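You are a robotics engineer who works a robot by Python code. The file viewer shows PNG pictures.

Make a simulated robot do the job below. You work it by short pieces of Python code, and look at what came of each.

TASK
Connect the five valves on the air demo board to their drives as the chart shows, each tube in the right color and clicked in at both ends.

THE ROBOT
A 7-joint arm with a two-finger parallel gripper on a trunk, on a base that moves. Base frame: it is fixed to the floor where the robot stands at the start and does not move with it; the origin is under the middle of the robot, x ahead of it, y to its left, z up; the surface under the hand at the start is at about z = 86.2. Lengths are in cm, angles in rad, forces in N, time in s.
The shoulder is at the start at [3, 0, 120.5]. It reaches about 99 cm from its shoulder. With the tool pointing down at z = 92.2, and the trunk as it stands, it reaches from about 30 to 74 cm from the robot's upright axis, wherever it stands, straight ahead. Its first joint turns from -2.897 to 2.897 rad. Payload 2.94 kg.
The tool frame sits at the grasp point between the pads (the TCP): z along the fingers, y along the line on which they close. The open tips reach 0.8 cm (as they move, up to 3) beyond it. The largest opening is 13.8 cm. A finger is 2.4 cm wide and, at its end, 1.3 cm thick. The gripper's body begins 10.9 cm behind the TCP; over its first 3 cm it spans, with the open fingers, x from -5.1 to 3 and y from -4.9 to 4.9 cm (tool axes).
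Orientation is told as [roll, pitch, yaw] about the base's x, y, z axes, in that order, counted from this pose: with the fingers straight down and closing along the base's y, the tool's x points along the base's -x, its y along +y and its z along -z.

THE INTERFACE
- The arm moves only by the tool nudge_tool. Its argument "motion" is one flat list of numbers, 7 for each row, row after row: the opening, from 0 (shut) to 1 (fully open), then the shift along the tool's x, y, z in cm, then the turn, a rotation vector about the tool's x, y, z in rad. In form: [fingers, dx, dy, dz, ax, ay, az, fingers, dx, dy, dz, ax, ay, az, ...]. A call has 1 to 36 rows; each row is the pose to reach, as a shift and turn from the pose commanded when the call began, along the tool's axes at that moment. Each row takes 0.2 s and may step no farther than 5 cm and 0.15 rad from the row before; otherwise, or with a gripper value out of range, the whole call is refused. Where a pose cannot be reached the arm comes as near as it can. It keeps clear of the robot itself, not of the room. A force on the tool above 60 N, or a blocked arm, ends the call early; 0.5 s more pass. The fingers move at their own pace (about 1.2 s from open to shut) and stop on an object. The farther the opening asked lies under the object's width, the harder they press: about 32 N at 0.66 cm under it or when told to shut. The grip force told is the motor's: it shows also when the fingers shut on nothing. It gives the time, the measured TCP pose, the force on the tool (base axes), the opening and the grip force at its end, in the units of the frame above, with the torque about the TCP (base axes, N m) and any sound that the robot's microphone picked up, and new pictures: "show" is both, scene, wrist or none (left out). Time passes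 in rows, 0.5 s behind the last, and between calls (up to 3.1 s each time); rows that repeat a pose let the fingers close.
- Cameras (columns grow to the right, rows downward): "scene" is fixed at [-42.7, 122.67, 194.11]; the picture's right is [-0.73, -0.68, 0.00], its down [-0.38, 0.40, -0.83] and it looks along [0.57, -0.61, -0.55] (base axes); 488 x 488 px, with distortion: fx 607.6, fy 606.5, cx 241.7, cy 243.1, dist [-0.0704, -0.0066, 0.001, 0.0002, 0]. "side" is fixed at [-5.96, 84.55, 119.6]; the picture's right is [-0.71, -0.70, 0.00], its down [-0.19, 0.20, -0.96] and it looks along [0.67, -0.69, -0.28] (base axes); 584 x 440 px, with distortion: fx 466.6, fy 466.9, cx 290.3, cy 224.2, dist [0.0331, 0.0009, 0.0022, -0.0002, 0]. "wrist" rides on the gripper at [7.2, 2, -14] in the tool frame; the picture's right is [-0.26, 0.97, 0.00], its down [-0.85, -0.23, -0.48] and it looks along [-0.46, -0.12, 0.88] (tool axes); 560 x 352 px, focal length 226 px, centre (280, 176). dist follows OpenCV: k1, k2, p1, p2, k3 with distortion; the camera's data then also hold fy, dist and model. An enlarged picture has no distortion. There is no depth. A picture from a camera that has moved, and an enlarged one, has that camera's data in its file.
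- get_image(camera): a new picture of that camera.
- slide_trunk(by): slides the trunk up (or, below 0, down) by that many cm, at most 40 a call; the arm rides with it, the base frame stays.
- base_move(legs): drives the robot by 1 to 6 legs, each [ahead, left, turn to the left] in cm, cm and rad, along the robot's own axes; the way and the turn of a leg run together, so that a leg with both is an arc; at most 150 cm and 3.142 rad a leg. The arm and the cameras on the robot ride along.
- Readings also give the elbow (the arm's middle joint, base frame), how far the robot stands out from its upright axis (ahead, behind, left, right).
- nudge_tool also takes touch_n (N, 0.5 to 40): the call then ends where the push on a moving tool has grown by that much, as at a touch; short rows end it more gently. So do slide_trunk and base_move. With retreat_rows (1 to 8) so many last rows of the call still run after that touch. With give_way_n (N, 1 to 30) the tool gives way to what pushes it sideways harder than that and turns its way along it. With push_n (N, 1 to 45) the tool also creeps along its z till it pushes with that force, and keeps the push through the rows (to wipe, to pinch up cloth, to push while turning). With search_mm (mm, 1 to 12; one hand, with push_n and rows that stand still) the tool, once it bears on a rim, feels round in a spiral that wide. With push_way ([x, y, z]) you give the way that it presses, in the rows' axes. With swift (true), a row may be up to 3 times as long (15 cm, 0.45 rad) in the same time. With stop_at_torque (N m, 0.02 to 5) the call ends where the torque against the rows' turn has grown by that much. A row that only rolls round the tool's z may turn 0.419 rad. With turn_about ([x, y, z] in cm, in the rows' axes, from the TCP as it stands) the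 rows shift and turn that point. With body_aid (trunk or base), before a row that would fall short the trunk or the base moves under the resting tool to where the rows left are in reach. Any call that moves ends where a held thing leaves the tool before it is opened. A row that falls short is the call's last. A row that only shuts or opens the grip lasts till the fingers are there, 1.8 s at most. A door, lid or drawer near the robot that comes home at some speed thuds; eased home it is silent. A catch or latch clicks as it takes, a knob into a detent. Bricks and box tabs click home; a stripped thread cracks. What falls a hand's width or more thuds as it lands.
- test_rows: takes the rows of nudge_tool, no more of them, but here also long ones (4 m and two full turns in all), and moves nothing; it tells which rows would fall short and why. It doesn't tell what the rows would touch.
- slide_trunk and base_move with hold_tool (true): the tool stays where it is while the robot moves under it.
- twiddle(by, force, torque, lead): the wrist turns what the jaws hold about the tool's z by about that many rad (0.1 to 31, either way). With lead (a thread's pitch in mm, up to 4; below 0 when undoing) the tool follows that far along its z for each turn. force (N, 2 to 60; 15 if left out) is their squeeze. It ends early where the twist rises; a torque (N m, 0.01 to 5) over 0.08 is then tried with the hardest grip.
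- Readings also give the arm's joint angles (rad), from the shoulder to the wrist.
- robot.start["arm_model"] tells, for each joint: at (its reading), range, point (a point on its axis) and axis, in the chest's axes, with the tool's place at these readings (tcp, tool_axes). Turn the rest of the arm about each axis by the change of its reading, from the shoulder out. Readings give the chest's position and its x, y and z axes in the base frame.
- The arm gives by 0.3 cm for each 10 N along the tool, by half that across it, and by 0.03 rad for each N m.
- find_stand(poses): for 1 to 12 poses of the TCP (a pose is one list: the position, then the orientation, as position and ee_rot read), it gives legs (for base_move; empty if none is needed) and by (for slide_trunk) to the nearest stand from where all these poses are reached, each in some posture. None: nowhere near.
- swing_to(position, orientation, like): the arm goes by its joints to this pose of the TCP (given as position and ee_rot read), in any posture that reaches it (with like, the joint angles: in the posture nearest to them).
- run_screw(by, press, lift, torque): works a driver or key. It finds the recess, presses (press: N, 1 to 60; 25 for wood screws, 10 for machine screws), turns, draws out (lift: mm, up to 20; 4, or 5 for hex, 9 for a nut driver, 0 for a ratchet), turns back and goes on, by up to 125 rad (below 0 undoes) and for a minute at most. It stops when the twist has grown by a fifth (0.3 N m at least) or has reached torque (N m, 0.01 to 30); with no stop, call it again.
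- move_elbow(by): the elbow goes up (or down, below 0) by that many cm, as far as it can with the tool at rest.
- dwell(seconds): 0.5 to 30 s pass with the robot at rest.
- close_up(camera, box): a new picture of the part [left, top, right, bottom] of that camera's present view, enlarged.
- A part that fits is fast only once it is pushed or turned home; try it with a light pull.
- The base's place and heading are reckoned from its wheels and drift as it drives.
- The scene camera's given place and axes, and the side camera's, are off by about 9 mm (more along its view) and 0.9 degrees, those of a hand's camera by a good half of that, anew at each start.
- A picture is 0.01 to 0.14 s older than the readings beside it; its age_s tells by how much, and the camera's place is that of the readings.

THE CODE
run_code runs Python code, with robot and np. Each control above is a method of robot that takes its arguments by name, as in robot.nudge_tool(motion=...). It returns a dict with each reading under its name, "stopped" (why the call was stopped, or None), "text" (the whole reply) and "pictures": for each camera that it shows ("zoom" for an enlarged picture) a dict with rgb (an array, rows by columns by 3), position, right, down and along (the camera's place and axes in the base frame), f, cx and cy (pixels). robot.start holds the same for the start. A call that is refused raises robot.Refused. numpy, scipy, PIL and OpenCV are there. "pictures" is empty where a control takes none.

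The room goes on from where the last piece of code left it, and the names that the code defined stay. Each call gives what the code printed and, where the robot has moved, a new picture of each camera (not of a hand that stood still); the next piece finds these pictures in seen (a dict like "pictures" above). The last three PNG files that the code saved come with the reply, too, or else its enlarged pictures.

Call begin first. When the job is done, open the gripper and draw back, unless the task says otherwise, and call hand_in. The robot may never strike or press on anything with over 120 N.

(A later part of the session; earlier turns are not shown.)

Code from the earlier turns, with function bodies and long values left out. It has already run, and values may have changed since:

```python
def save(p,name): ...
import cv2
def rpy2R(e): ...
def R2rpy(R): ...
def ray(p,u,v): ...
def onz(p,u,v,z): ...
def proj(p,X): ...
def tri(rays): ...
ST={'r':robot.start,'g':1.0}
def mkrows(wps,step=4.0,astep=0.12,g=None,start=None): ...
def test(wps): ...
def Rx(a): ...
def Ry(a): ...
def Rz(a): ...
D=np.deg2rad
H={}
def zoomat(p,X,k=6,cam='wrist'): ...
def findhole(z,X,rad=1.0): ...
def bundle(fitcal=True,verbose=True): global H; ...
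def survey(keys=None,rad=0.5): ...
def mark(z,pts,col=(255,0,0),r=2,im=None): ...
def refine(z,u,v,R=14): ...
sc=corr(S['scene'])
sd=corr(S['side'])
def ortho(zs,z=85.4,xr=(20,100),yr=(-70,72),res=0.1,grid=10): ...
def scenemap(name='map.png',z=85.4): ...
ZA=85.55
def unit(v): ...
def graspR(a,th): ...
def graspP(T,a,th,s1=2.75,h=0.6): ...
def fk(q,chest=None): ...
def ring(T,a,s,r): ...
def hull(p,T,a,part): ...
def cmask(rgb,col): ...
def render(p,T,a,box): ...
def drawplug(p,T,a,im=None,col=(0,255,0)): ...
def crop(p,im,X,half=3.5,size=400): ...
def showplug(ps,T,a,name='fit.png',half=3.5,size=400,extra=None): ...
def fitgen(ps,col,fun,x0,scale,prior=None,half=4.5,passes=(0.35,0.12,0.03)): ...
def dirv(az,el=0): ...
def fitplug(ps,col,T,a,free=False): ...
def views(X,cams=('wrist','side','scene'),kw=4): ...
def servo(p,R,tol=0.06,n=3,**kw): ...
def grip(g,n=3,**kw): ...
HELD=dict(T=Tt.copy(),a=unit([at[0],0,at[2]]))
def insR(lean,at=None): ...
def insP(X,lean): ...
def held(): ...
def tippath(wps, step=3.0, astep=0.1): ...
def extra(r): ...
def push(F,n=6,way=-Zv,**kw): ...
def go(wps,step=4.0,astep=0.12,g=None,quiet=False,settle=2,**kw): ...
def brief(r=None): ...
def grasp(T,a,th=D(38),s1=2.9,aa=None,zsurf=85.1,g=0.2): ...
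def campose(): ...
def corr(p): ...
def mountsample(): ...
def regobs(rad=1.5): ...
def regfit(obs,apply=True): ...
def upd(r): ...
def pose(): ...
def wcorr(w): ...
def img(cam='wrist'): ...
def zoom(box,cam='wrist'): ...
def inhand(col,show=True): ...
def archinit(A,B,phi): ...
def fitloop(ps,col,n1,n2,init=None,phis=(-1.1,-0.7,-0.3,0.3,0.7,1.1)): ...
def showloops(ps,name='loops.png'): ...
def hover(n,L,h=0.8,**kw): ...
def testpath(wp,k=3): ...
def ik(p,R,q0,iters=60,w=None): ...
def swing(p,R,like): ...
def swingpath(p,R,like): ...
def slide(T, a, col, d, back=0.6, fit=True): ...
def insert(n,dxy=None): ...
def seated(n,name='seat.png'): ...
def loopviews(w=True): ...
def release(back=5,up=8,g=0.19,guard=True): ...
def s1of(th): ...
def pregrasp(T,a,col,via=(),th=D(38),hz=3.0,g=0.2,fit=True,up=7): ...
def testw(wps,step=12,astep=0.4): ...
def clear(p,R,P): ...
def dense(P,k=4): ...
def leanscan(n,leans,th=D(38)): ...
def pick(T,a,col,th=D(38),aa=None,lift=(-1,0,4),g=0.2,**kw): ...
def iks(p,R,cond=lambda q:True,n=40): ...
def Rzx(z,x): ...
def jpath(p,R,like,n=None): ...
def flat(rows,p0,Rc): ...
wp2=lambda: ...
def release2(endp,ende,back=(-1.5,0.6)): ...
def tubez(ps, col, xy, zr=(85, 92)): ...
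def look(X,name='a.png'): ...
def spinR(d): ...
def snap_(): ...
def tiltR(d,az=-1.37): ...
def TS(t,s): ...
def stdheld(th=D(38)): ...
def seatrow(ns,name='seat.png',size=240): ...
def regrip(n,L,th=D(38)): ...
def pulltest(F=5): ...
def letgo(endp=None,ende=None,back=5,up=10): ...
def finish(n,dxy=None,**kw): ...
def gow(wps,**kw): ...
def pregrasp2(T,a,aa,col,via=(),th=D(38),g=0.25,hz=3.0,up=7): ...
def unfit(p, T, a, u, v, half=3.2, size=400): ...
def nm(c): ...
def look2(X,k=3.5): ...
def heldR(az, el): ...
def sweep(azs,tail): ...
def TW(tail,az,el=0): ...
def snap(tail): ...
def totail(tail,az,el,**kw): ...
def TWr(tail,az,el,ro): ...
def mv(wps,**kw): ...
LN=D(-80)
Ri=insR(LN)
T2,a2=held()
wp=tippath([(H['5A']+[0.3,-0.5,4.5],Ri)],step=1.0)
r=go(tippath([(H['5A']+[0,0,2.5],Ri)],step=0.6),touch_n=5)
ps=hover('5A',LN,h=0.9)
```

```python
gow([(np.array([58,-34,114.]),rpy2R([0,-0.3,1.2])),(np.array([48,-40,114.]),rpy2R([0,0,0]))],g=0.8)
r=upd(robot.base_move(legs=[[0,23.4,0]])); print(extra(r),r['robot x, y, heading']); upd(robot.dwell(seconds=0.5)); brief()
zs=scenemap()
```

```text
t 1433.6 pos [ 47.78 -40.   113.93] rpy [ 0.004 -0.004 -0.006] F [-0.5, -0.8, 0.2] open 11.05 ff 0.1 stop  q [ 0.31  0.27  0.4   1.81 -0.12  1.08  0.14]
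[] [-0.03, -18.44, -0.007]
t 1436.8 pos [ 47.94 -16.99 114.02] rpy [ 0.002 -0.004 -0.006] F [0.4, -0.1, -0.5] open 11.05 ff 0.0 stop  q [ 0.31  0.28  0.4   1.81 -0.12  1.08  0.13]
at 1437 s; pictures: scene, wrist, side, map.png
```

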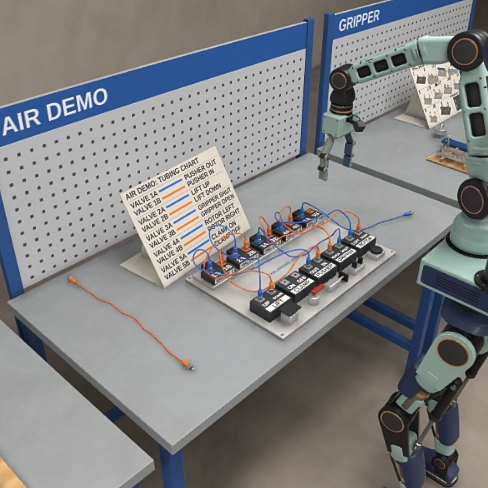

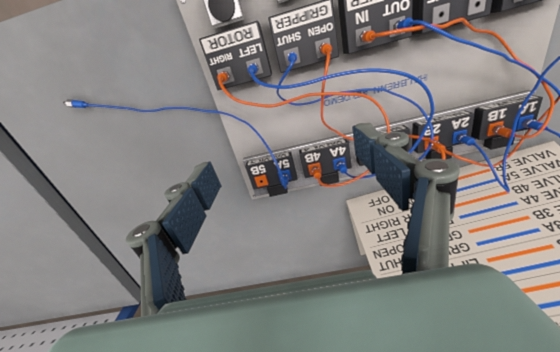

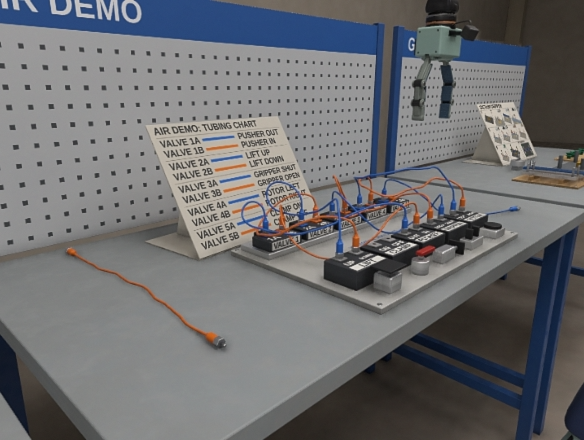

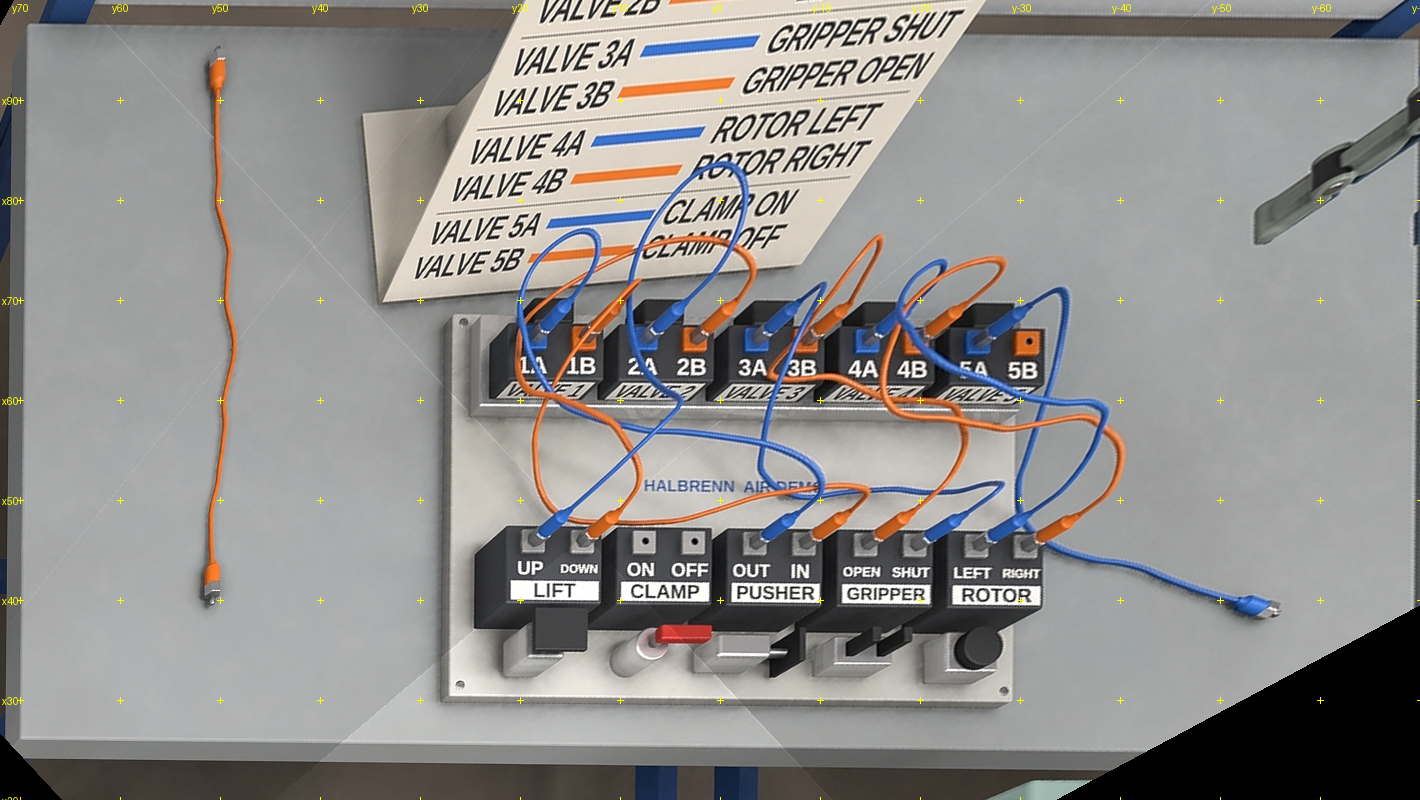

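```python
ob=[]
for P,e in (([44,10,108],[0,0,0]),([40,6,106],[0,-0.25,0]),([46,14,107],[0,0.15,0.3]),([62,-26,108],[0,0,0]),([62,-28,106],[0,-0.2,0.8])):
    P=np.array(P,float); pp,RR=pose()
    wps=[(P,rpy2R(e))] if np.linalg.norm(pp-P)<12 else [(np.array([pp[0],pp[1],113]),RR),(np.array([P[0],P[1],113]),rpy2R(e)),(P,rpy2R(e))]
    gow(wps,settle=4,quiet=True); o=regobs(); print([x[0] for x in o]); ob+=o
regfit(ob,apply=False)
```

```text
['OFF', 'ON']
['OFF', 'ON']
['OFF', 'ON', '5B']
['5B']
['5B']
reg [-0.103  0.27   0.002 -0.015] n 9 res [0.07 0.06 0.   0.01 0.08 0.09 0.06 0.11 0.02]
at 1449 s; pictures: scene, wrist, side, 1995_zoom.png, 2000_zoom.png, 2005_zoom.png
```

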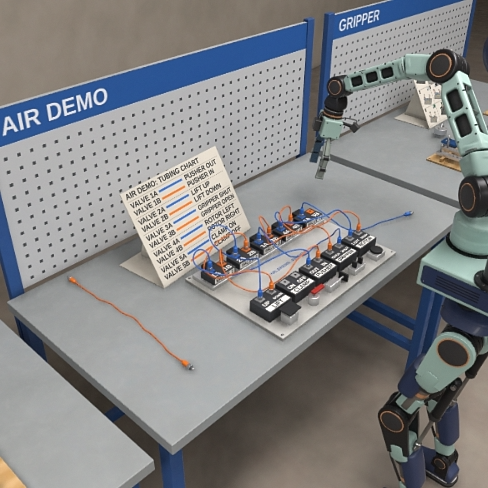

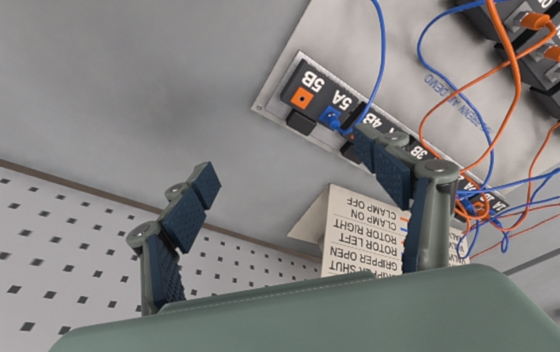

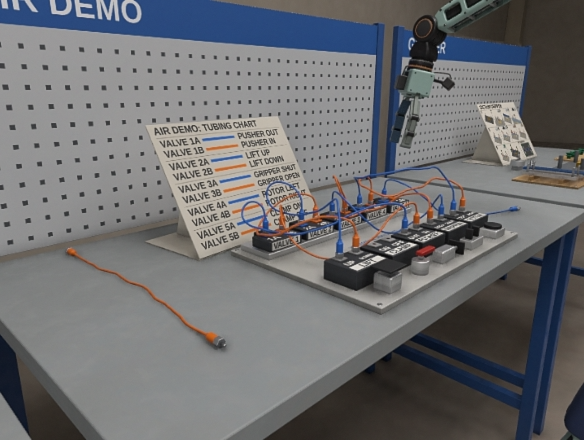

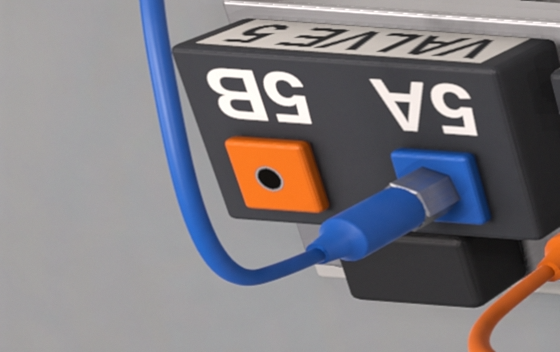

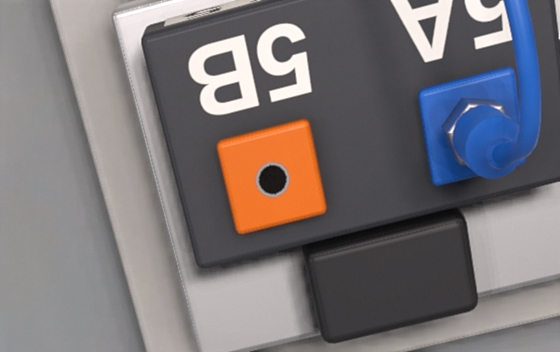

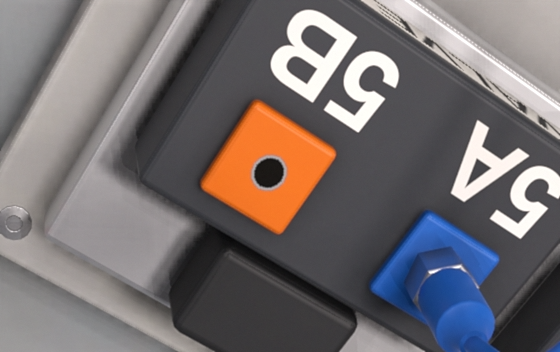

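```python
regfit(ob)
T=np.array([38.7,-56,ZA]); a=dirv(D(-104)); th2=D(42)
T,a=pregrasp(T,a,'b',via=[(np.array([56,-40,110.]),rpy2R([0,0.1,1.1])),(np.array([43,-50,106.]),rpy2R([0,0.6,1.3]))],th=th2,g=0.2)
print(ST['r']['elbow'])
```

```text
reg [-0.103  0.27   0.002 -0.015] n 9 res [0.07 0.06 0.   0.01 0.08 0.09 0.06 0.11 0.02]
t 1452.7 pos [ 39.46 -52.04  91.12] rpy [0.002 0.838 1.327] F [-0.8, 0.8, -0.3] open 2.8 ff 0.0 stop  q [ 0.49  0.88  0.19  1.96 -1.47  0.98 -0.4 ]
plug [ 38.435 -55.501  85.55 ] [-0.34  -0.941  0.   ] q [0.97]
[29.58, -32.01, 140.96]
at 1453 s; pictures: scene, wrist, side, fit.png
```

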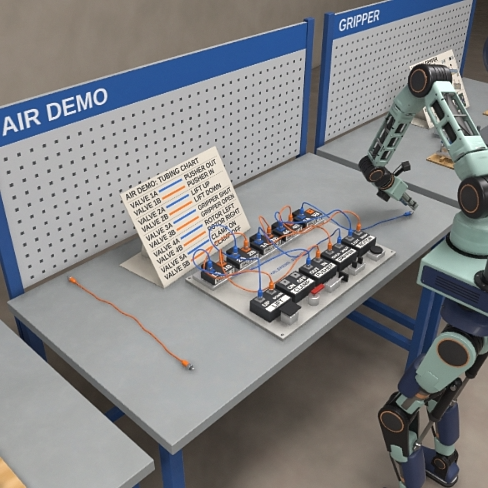

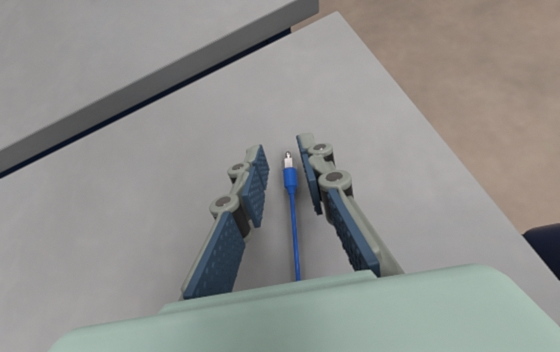

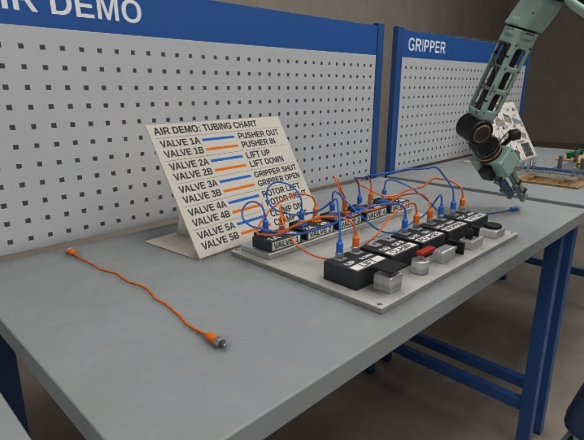

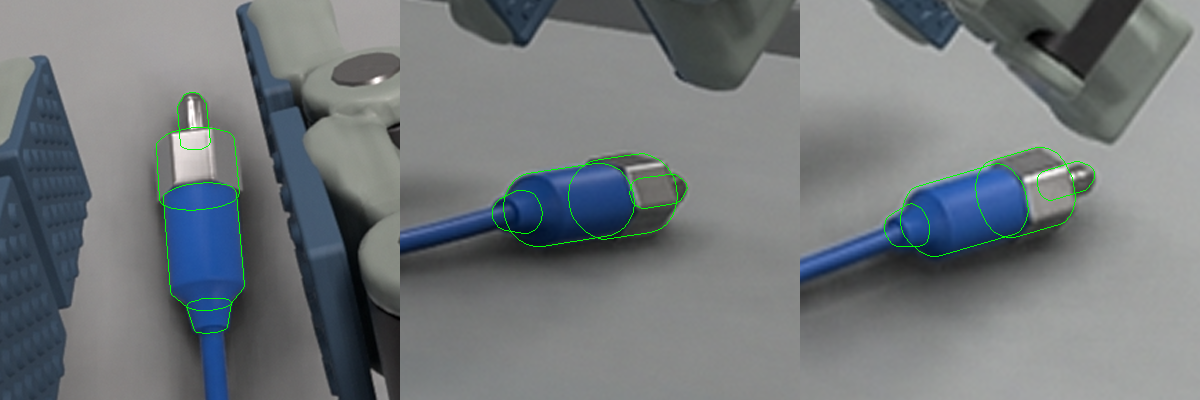

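```python
pick(T,a,'b',th=th2,lift=(0.5,2,4))
LN=D(162); Ri=insR(LN)
S1=[TW([41,-46,99],-115,-8),TW([42,-42,111],-125,-25),TW([43,-31,122],-150,-45)]
S2=[TW([39.5,-19.5,123],-180,-48),TW([43,-4,121],-198,-60)]
S3=[([42.5,6,106],Ri),(H['ON']+[0,-1,7],Ri)]
wp=tippath(S1+S2+S3+[(H['ON']+[0,0,-1],Ri)],step=2,astep=0.08); print(len(wp),testpath(wp))
```

```text
touch True C1 [ 39.544 -52.661  85.052] want [ 39.449 -52.693  85.1  ]
t 1459.3 pos [ 39.81 -51.61  87.89] rpy [-0.008  0.841  1.212] F [0.7, -0.3, -0.4] open 1.28 ff 32.2 stop  q [ 0.47  0.99  0.19  1.84 -1.39  1.03 -0.37]
in hand [1.203 0.072 4.84 ] [ 0.667 -0.001  0.745]
inhand shift [-0.049  0.01 ] [0.76] {'T': array([1.271, 0.   , 4.723]), 'a': array([0.667, 0.   , 0.745]), 'col': 'b'}
would fall short: row 14, 15, 16, 17, 18, 19 (row 14: the arm would meet the robot's body; short by 1.0 cm and 0.035 rad; another posture of the arm reaches the last pose; with body_aid the robot looks for a place from which the rows are in reach)
54 False
at 1461 s; pictures: scene, wrist, side, ih.png
```

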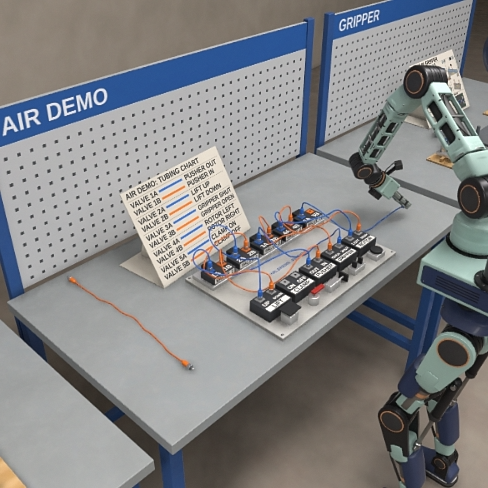

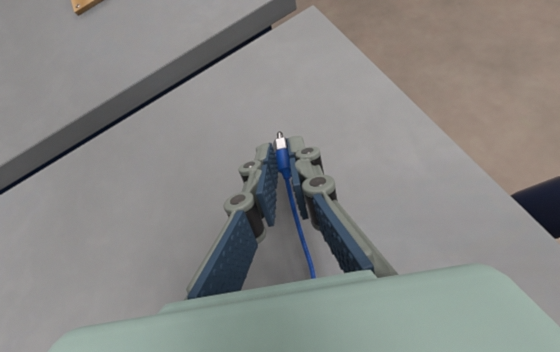

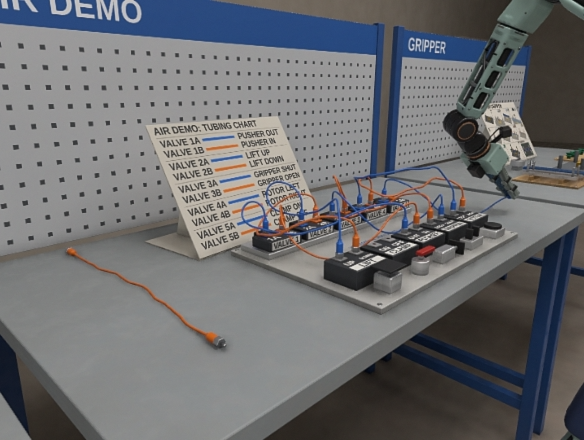

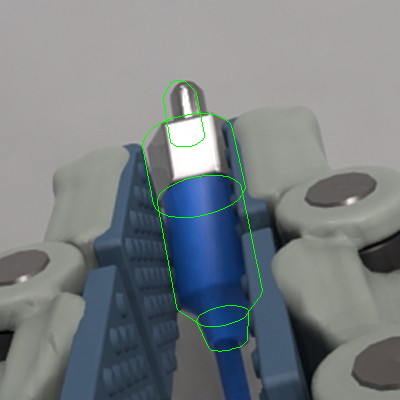

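```python
def tp(wps,n=34):
    wp=tippath(wps,step=1.5,astep=0.06); idx=np.unique(np.linspace(0,len(wp)-1,n).round().astype(int))
    t=robot.test_rows(motion=flat([(ST['g'],wp[i][0],wp[i][1]) for i in idx],*pose()))['text']
    if 'every row' in t: return True
    import re; k=int(re.search(r'row (\d+)',t).group(1)); P,R_=wp[idx[k-1]]
    print('  fail at',(P+R_@HELD['T']).round(1),R2rpy(R_).round(2),t[:170]); return False
for ln in (150,162,175,190):
  Ri=insR(D(ln))
  for name,mid in (('a',[TW([41,-19.5,123],-180,-48),TW([44,-4,120],ln-360,-48),TW([44,7,112],ln-360,-62)]),
                 ('b',[TW([45,-19.5,124],-180,-48),TW([47,-2,120],ln-360,-50),TW([46,9,110],ln-360,-70)])):
    print(ln,name,tp(S1+mid+[(H['ON']+[0,-0.5,7],Ri),(H['ON']+[0,0,-1],Ri)]))
```

```text
150 a True
150 b True
162 a True
162 b True
175 a True
175 b True
190 a True
190 b True
at 1461 s; pictures: scene, wrist, side
```

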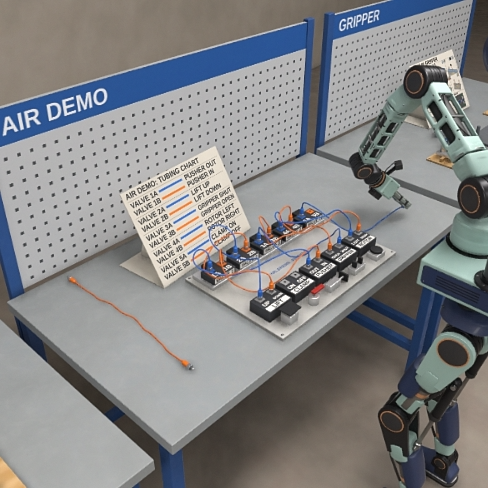

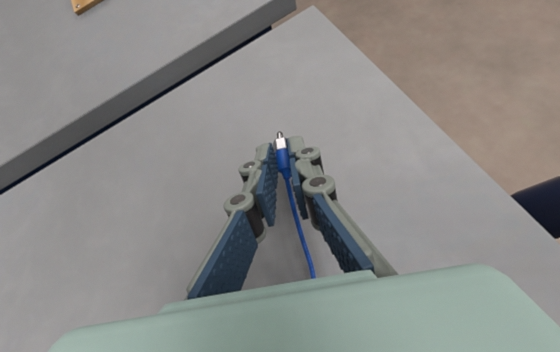

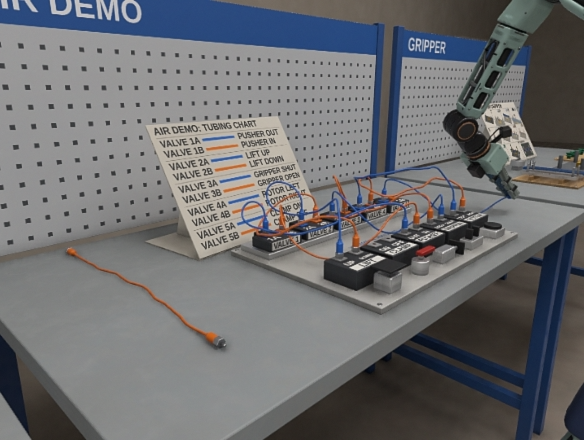

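```python
def mv2(wps,step=1.8,astep=0.07,tn=4):
    wp=tippath(wps,step=step,astep=astep)
    if not testpath(wp): raise RuntimeError('reach')
    r=go(wp,touch_n=tn,settle=3)
    if r['stopped']: raise RuntimeError('stopped')
def wide(X=(50,-15,104),name='a1.png',k=2.2):
    z1=zoomat(sd,np.array(X,float),k,'side'); z2=zoomat(sc,np.array(X,float),k+0.4,'scene')
    save(np.hstack([cv2.resize(z1['rgb'],(780,588),interpolation=cv2.INTER_CUBIC),cv2.resize(z2['rgb'],(588,588),interpolation=cv2.INTER_CUBIC)]),name)
try: mv2(S1)
finally: wide((50,-22,106))
```

```text
t 1476.6 pos [ 41.71 -31.92 123.74] rpy [-0.002  0.056  0.521] F [0.6, 0.3, -0.3] open 1.28 ff 31.9 stop  q [ 0.77  0.12  0.51  1.71 -0.1   1.36 -0.76]
at 1477 s; pictures: scene, wrist, side, a1.png
```

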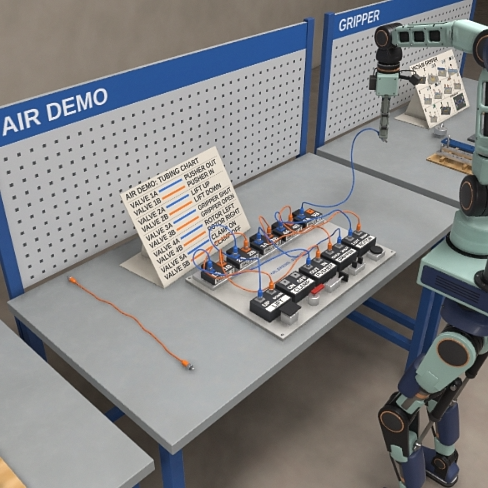

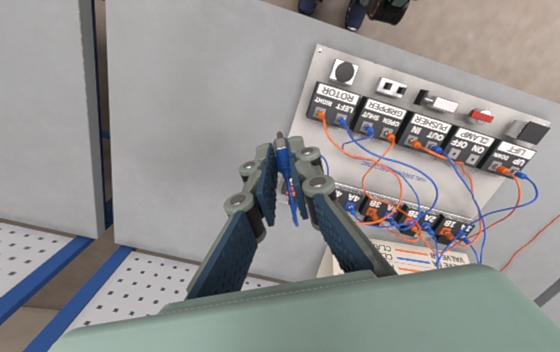

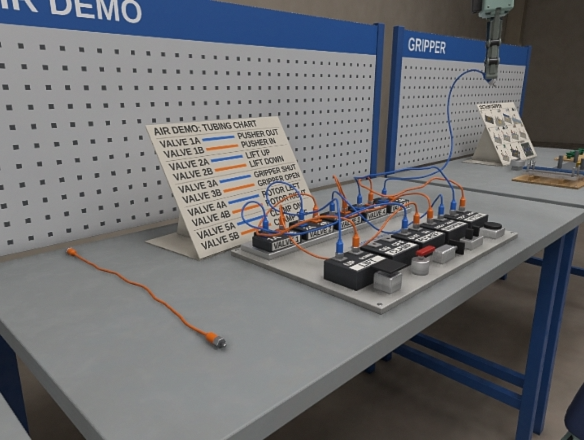

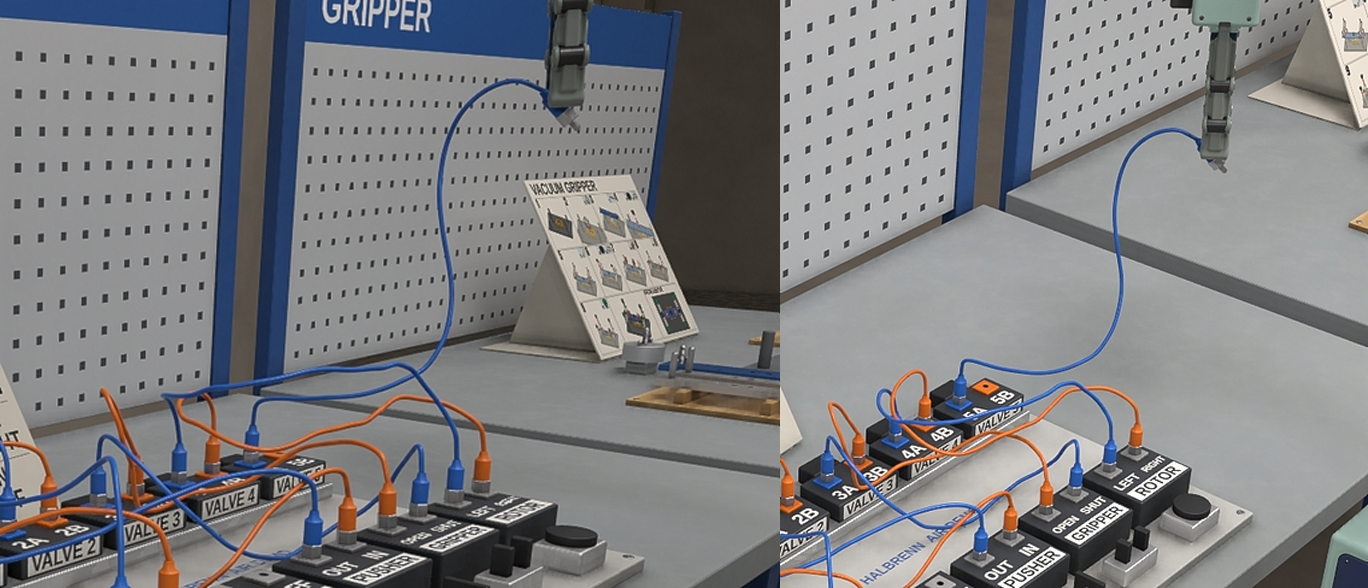

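```python
LN=D(162); Ri=insR(LN)
mid=[TW([43,-29,126],-155,-40),TW([42,-19.5,127],-180,-42),TW([45,-4,124],-198,-45)]
rest=[TW([44,7,113.5],-198,-58),(H['ON']+[0,-0.5,7],Ri),(H['ON']+[0,0,-1],Ri)]
assert tp(mid+rest)
try: mv2(mid)
finally: wide((50,-8,106))
```

```text
t 1489.9 pos [ 43.72  -3.91 126.09] rpy [ 0.005  0.057 -0.315] F [0.2, -0.3, -0.1] open 1.28 ff 31.9 stop  q [ 0.3   0.22  0.74  1.57 -0.1   1.45  0.75]
at 1490 s; pictures: scene, wrist, side, a1.png
```

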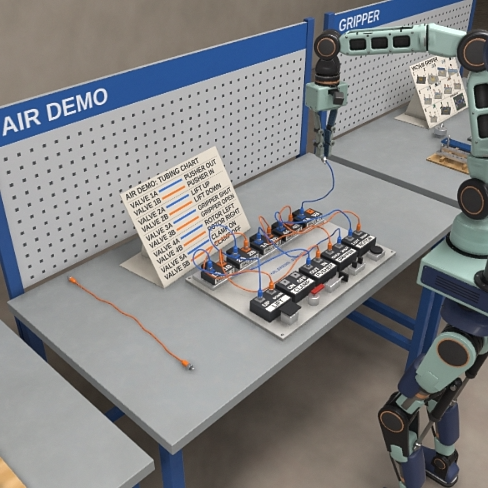

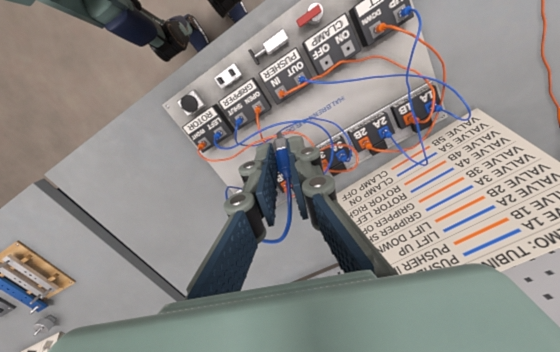

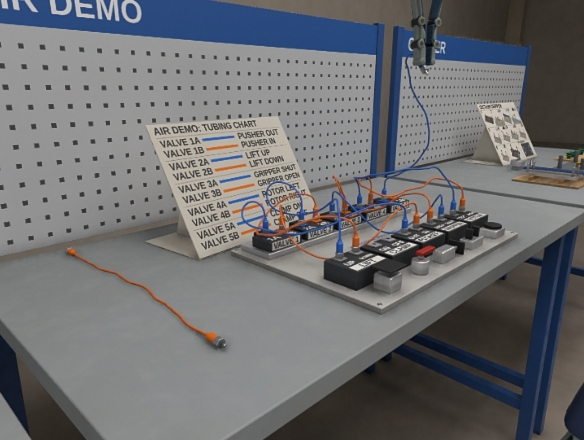

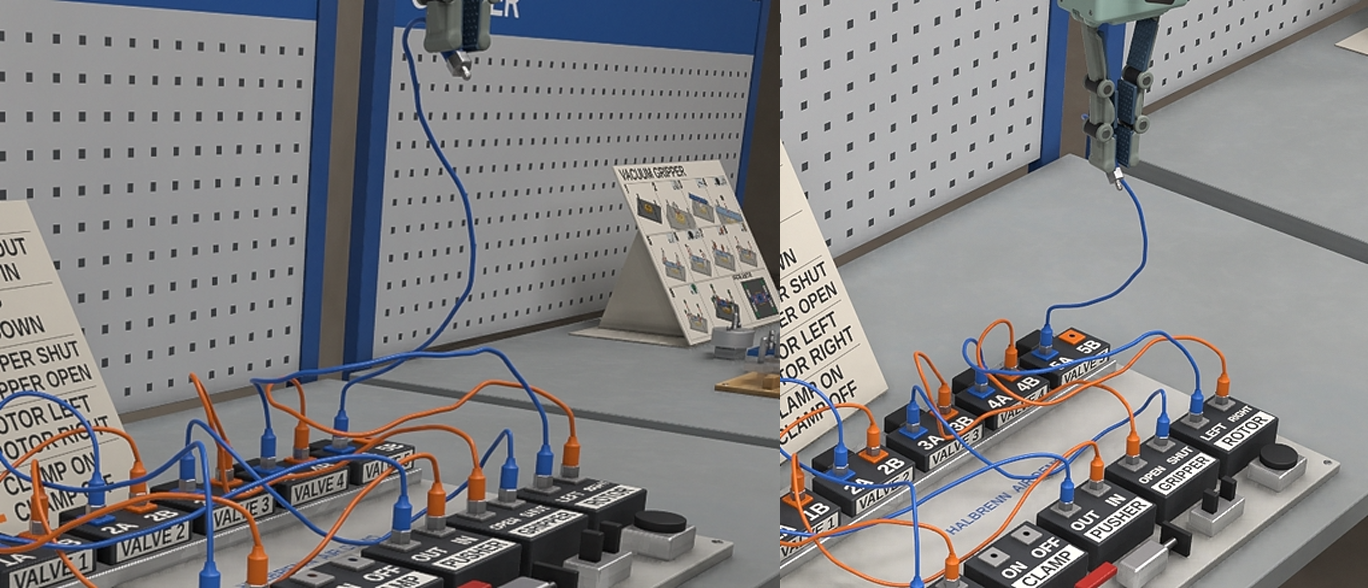

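```python
try: mv2(rest[:2],step=1.2,astep=0.06)
finally: wide((50,0,98),k=2.6)
```

```text
t 1502.8 pos [ 40.18  12.41 101.44] rpy [-0.002 -0.73  -0.321] F [0.5, -1.1, 1.3] open 1.28 ff 32.3 stop  q [-0.67  0.57  0.48  2.09 -1.35  1.    2.44]
at 1503 s; pictures: scene, wrist, side, a1.png
```

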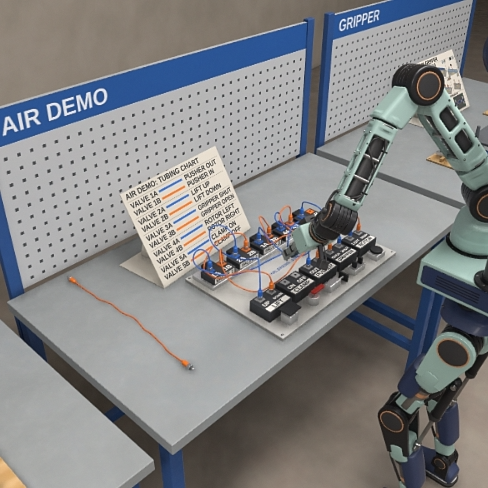

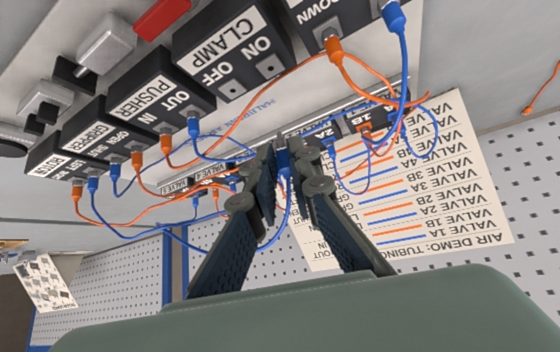

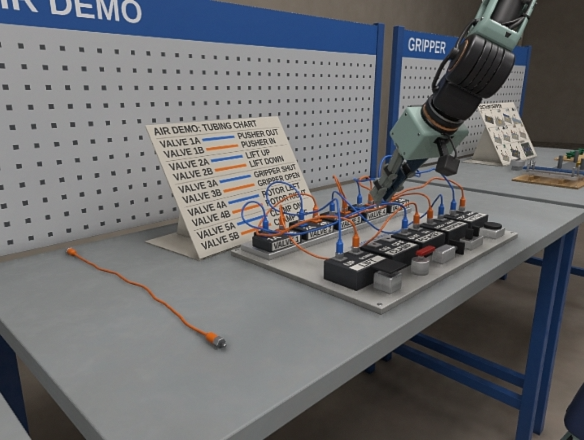

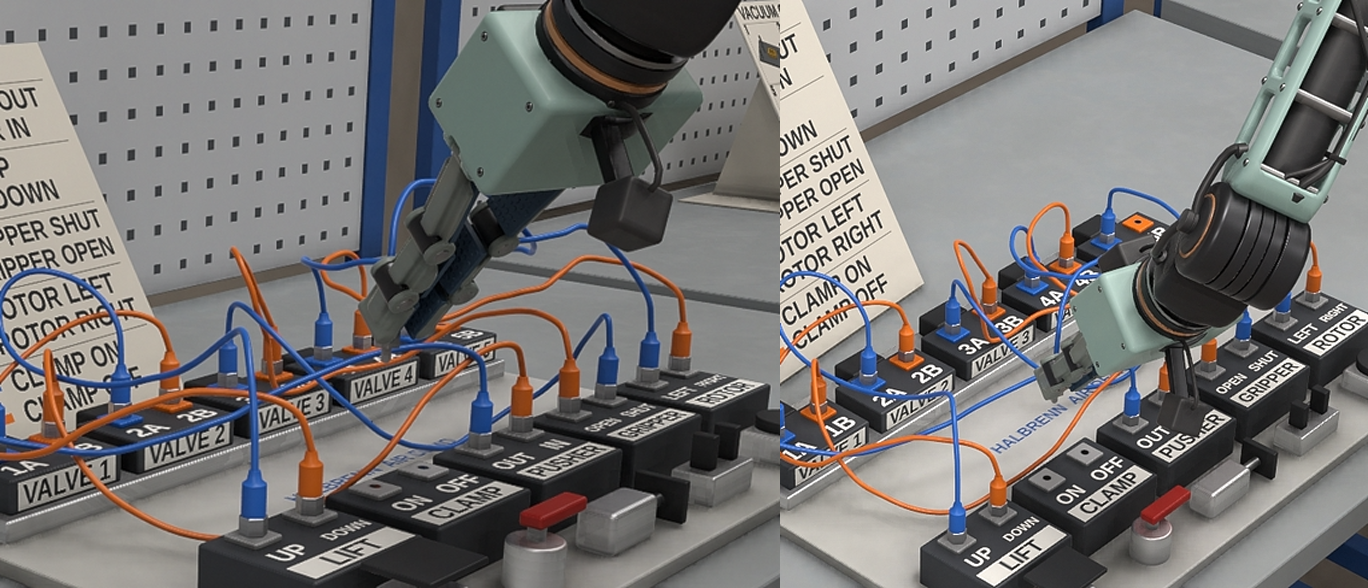

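```python
r=go(tippath([(H['ON']+[0,0,2.5],Ri)],step=0.6),touch_n=4); assert not r['stopped']
ps=hover('ON',LN,h=0.9)
```

```text
t 1505.2 pos [40.25 13.01 97.05] rpy [ 0.    -0.727 -0.321] F [-0.9, 0.5, -0.1] open 1.28 ff 31.8 stop  q [-0.71  0.69  0.43  2.07 -1.44  0.99  2.56]
tip-hole [0.02  0.012 0.837] [ 0.008 -0.001 -1.   ] F [-0.7, 0.5, -0.2]
at 1507 s; pictures: scene, wrist, side, fit.png
```

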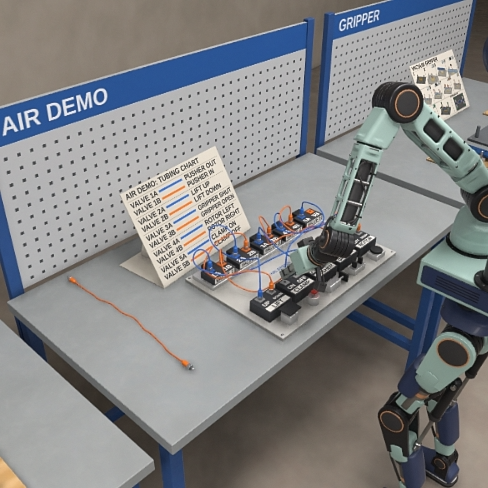

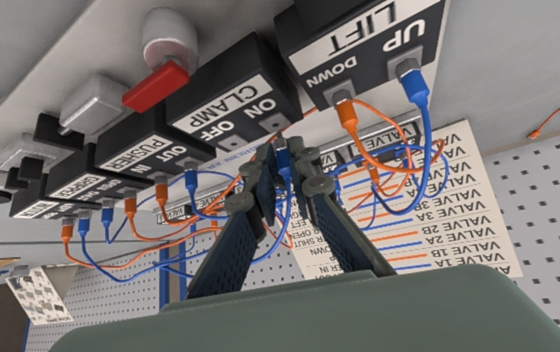

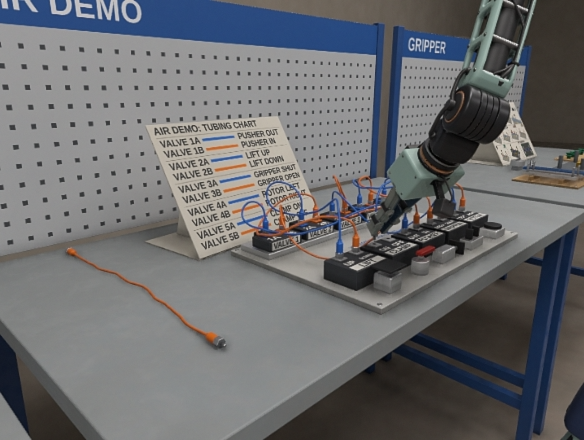

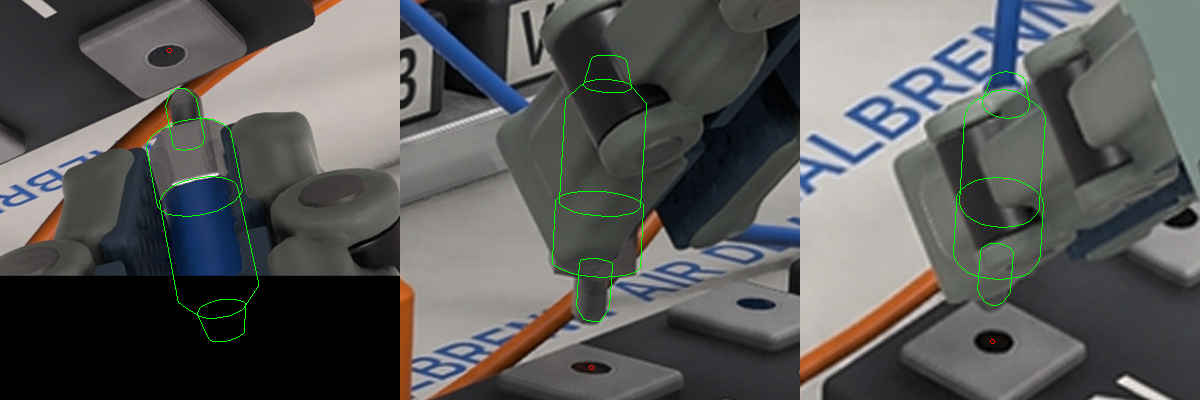

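```python
finish('ON',(0.04,-0.09),endp=(40,13,113),ende=(0,0,-0.2))
```

```text
touch at [ 0.043 -0.096 -0.274] [-0.9, -2.1, 0.4]
push 7 tip [42.207 12.479 89.809] F [-1.4, -1.4, 6.4] open 1.28 ['mean force: [-1.41, -2.81, 5.3]']
push 17 tip [42.151 12.553 89.278] F [-1.6, -1.7, 16.5] open 1.28 ['mean force: [-1.66, -2.19, 12.54]', 'heard: snap']
SNAP [ 0.079  0.041 -0.857]
push 2 tip [42.126 12.554 89.284] F [-0.2, -0.8, 1.8] open 1.28 ['mean force: [-0.92, -1.63, 5.83]']
push 5 tip [42.191 12.466 89.334] F [0.2, -3.0, -3.5] open 1.28 ['mean force: [-0.08, -1.35, -5.52]']
PULL [-0.08, -1.35, -5.52] rise 0.05 held
push 1.5 tip [42.196 12.475 89.325] F [-1.5, -2.2, 2.4] open 1.28 ['mean force: [-0.71, -2.56, -0.09]']
t 1519.3 pos [40.21 12.93 93.68] rpy [ 0.001 -0.741 -0.319] F [0.4, 0.0, 0.4] open 2.64 ff 0.0 stop  q [-0.74  0.78  0.4   2.06 -1.52  0.99  2.66]
t 1528.8 pos [ 40.28  12.68 112.69] rpy [-0.001  0.003 -0.204] F [-0.4, -0.3, 0.5] open 2.64 ff 0.0 stop  q [-0.01  0.52  0.92  1.69 -0.44  1.16  1.25]
at 1529 s; pictures: scene, wrist, side, seat.png
```

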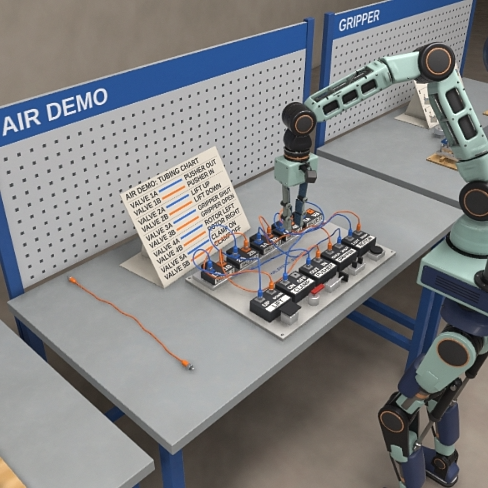

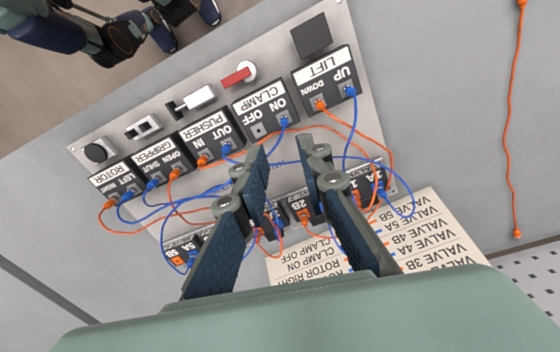

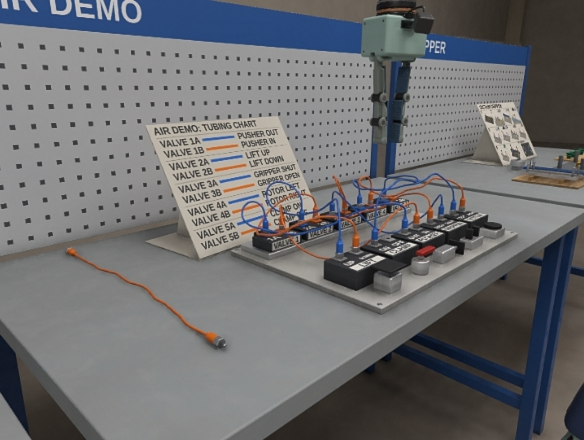

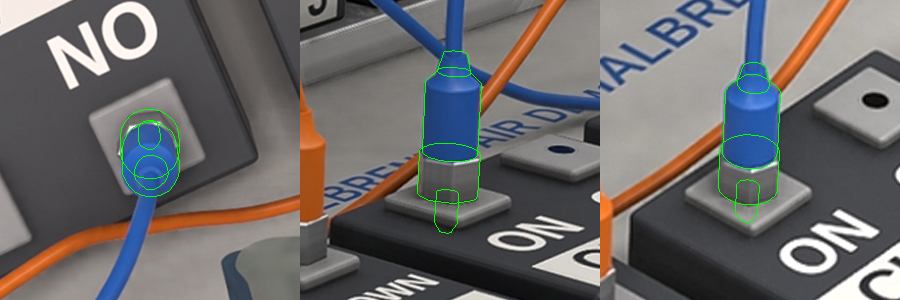

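```python
gow([(np.array([46,-14,115.]),rpy2R([0,0,0]))],g=0.8)
r=upd(robot.base_move(legs=[[0,49,0]])); print(extra(r),r['robot x, y, heading']); upd(robot.dwell(seconds=0.5)); brief()
ob=[]
for P,e in (([44,8,110],[0,0,0]),([40,4,108],[0,-0.25,0]),([46,10,109],[0,0.15,0.3]),([52,-14,114],[0,-0.2,0])):
    P=np.array(P,float); pp,RR=pose()
    wps=[(P,rpy2R(e))] if np.linalg.norm(pp-P)<12 else [(np.array([pp[0],pp[1],114]),RR),(np.array([P[0],P[1],114]),rpy2R(e)),(P,rpy2R(e))]
    gow(wps,settle=4,quiet=True); o=regobs(); print([x[0] for x in o]); ob+=o
regfit(ob,apply=False)
zs=scenemap()
```

```text
t 1530.8 pos [ 46.08 -14.32 114.8 ] rpy [ 0.006  0.001 -0.01 ] F [0.3, 0.3, -0.2] open 11.08 ff 0.0 stop  q [ 0.76  0.34  1.02  1.85 -0.31  1.13  0.38]
[] [-0.13, 29.64, -0.008]
t 1535.9 pos [ 46.07  33.15 114.89] rpy [ 0.003  0.    -0.021] F [-0.9, 0.0, -0.6] open 11.08 ff 0.1 stop  q [ 0.75  0.34  1.02  1.85 -0.32  1.13  0.39]
['OFF']
['OFF']
['OFF', '5B']
['5B']
reg [ 0.388  0.882  0.003 -0.015] n 5 res [0.08 0.14 0.08 0.11 0.12]
at 1545 s; pictures: scene, wrist, side, map.png
```

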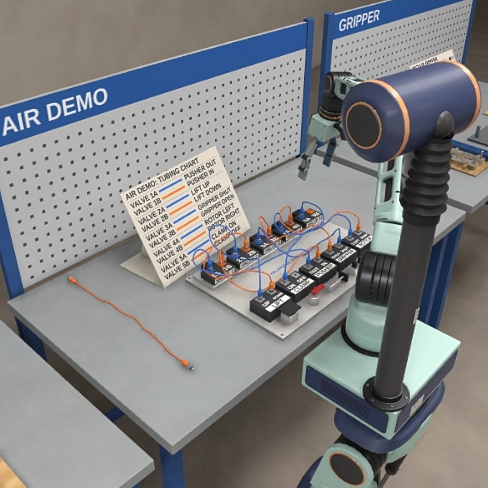

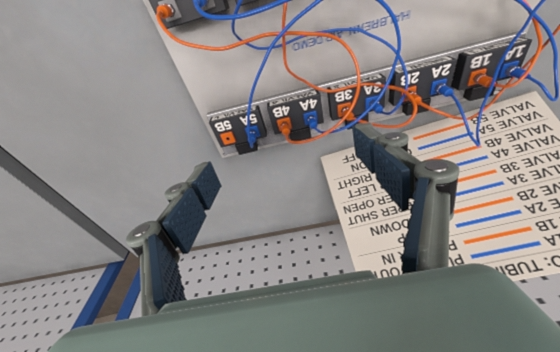

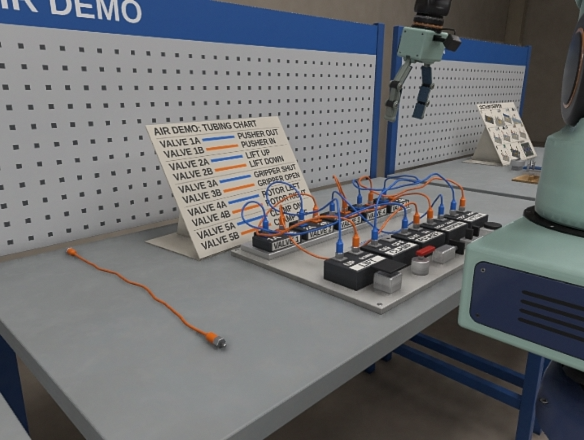

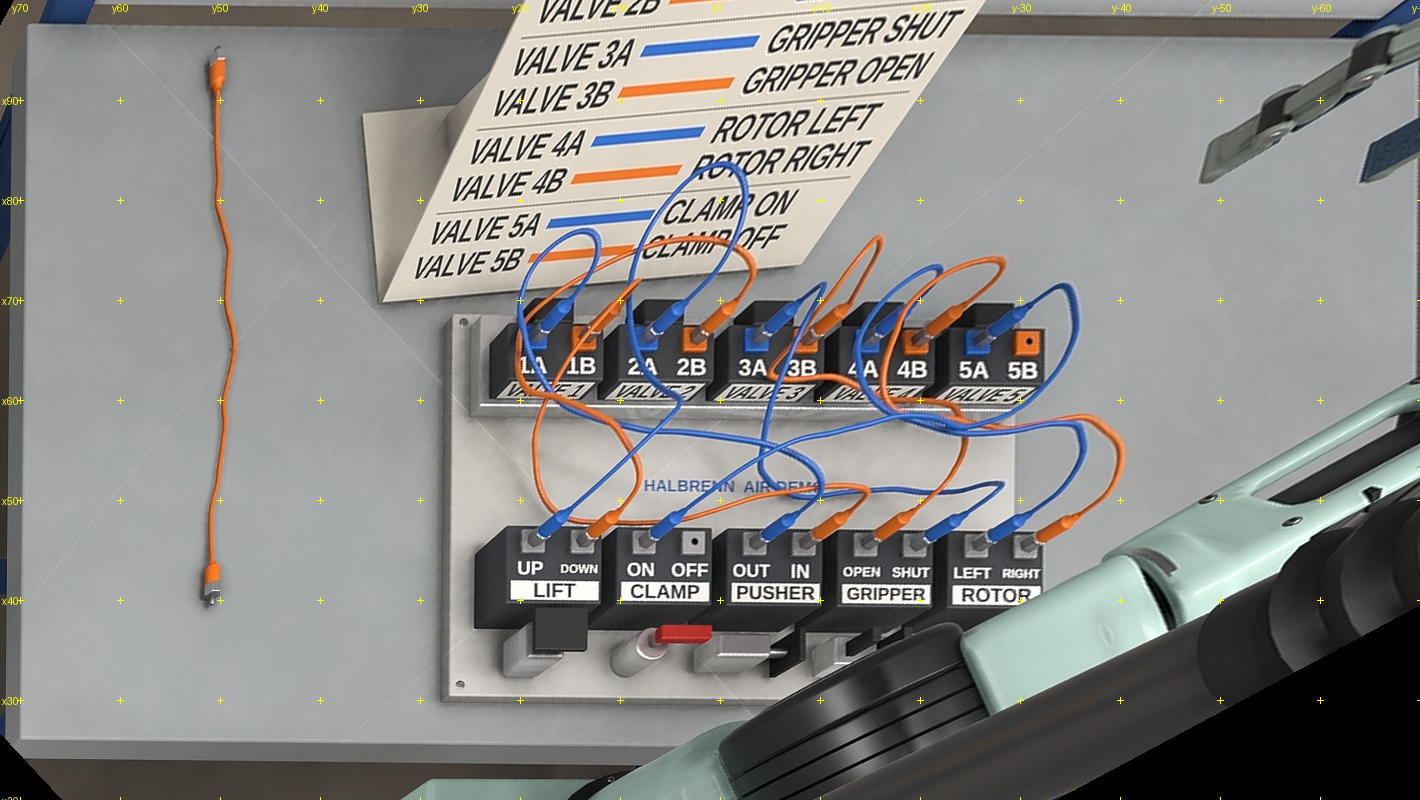

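```python
regfit(ob)
T=np.array([39.7,50.8,ZA]); a=dirv(D(180)); th2=D(42)
T,a=pregrasp(T,a,'o',via=[(np.array([48,15,115.]),rpy2R([0,0,0])),(np.array([46,48,108.]),rpy2R([0,0.4,0]))],th=th2,g=0.2)
print(ST['r']['elbow'])
```

```text
reg [ 0.388  0.882  0.003 -0.015] n 5 res [0.08 0.14 0.08 0.11 0.12]
t 1550.2 pos [44.24 49.61 91.02] rpy [ 0.004  0.84  -0.007] F [0.5, 0.3, -0.2] open 2.75 ff 0.0 stop  q [-0.    1.37  0.72  1.   -0.34  1.72  0.59]
plug [39.342 50.87  85.55 ] [-1.     0.008  0.   ] q [0.98]
[38.77, 31.43, 125.32]
at 1550 s; pictures: scene, wrist, side, fit.png
```

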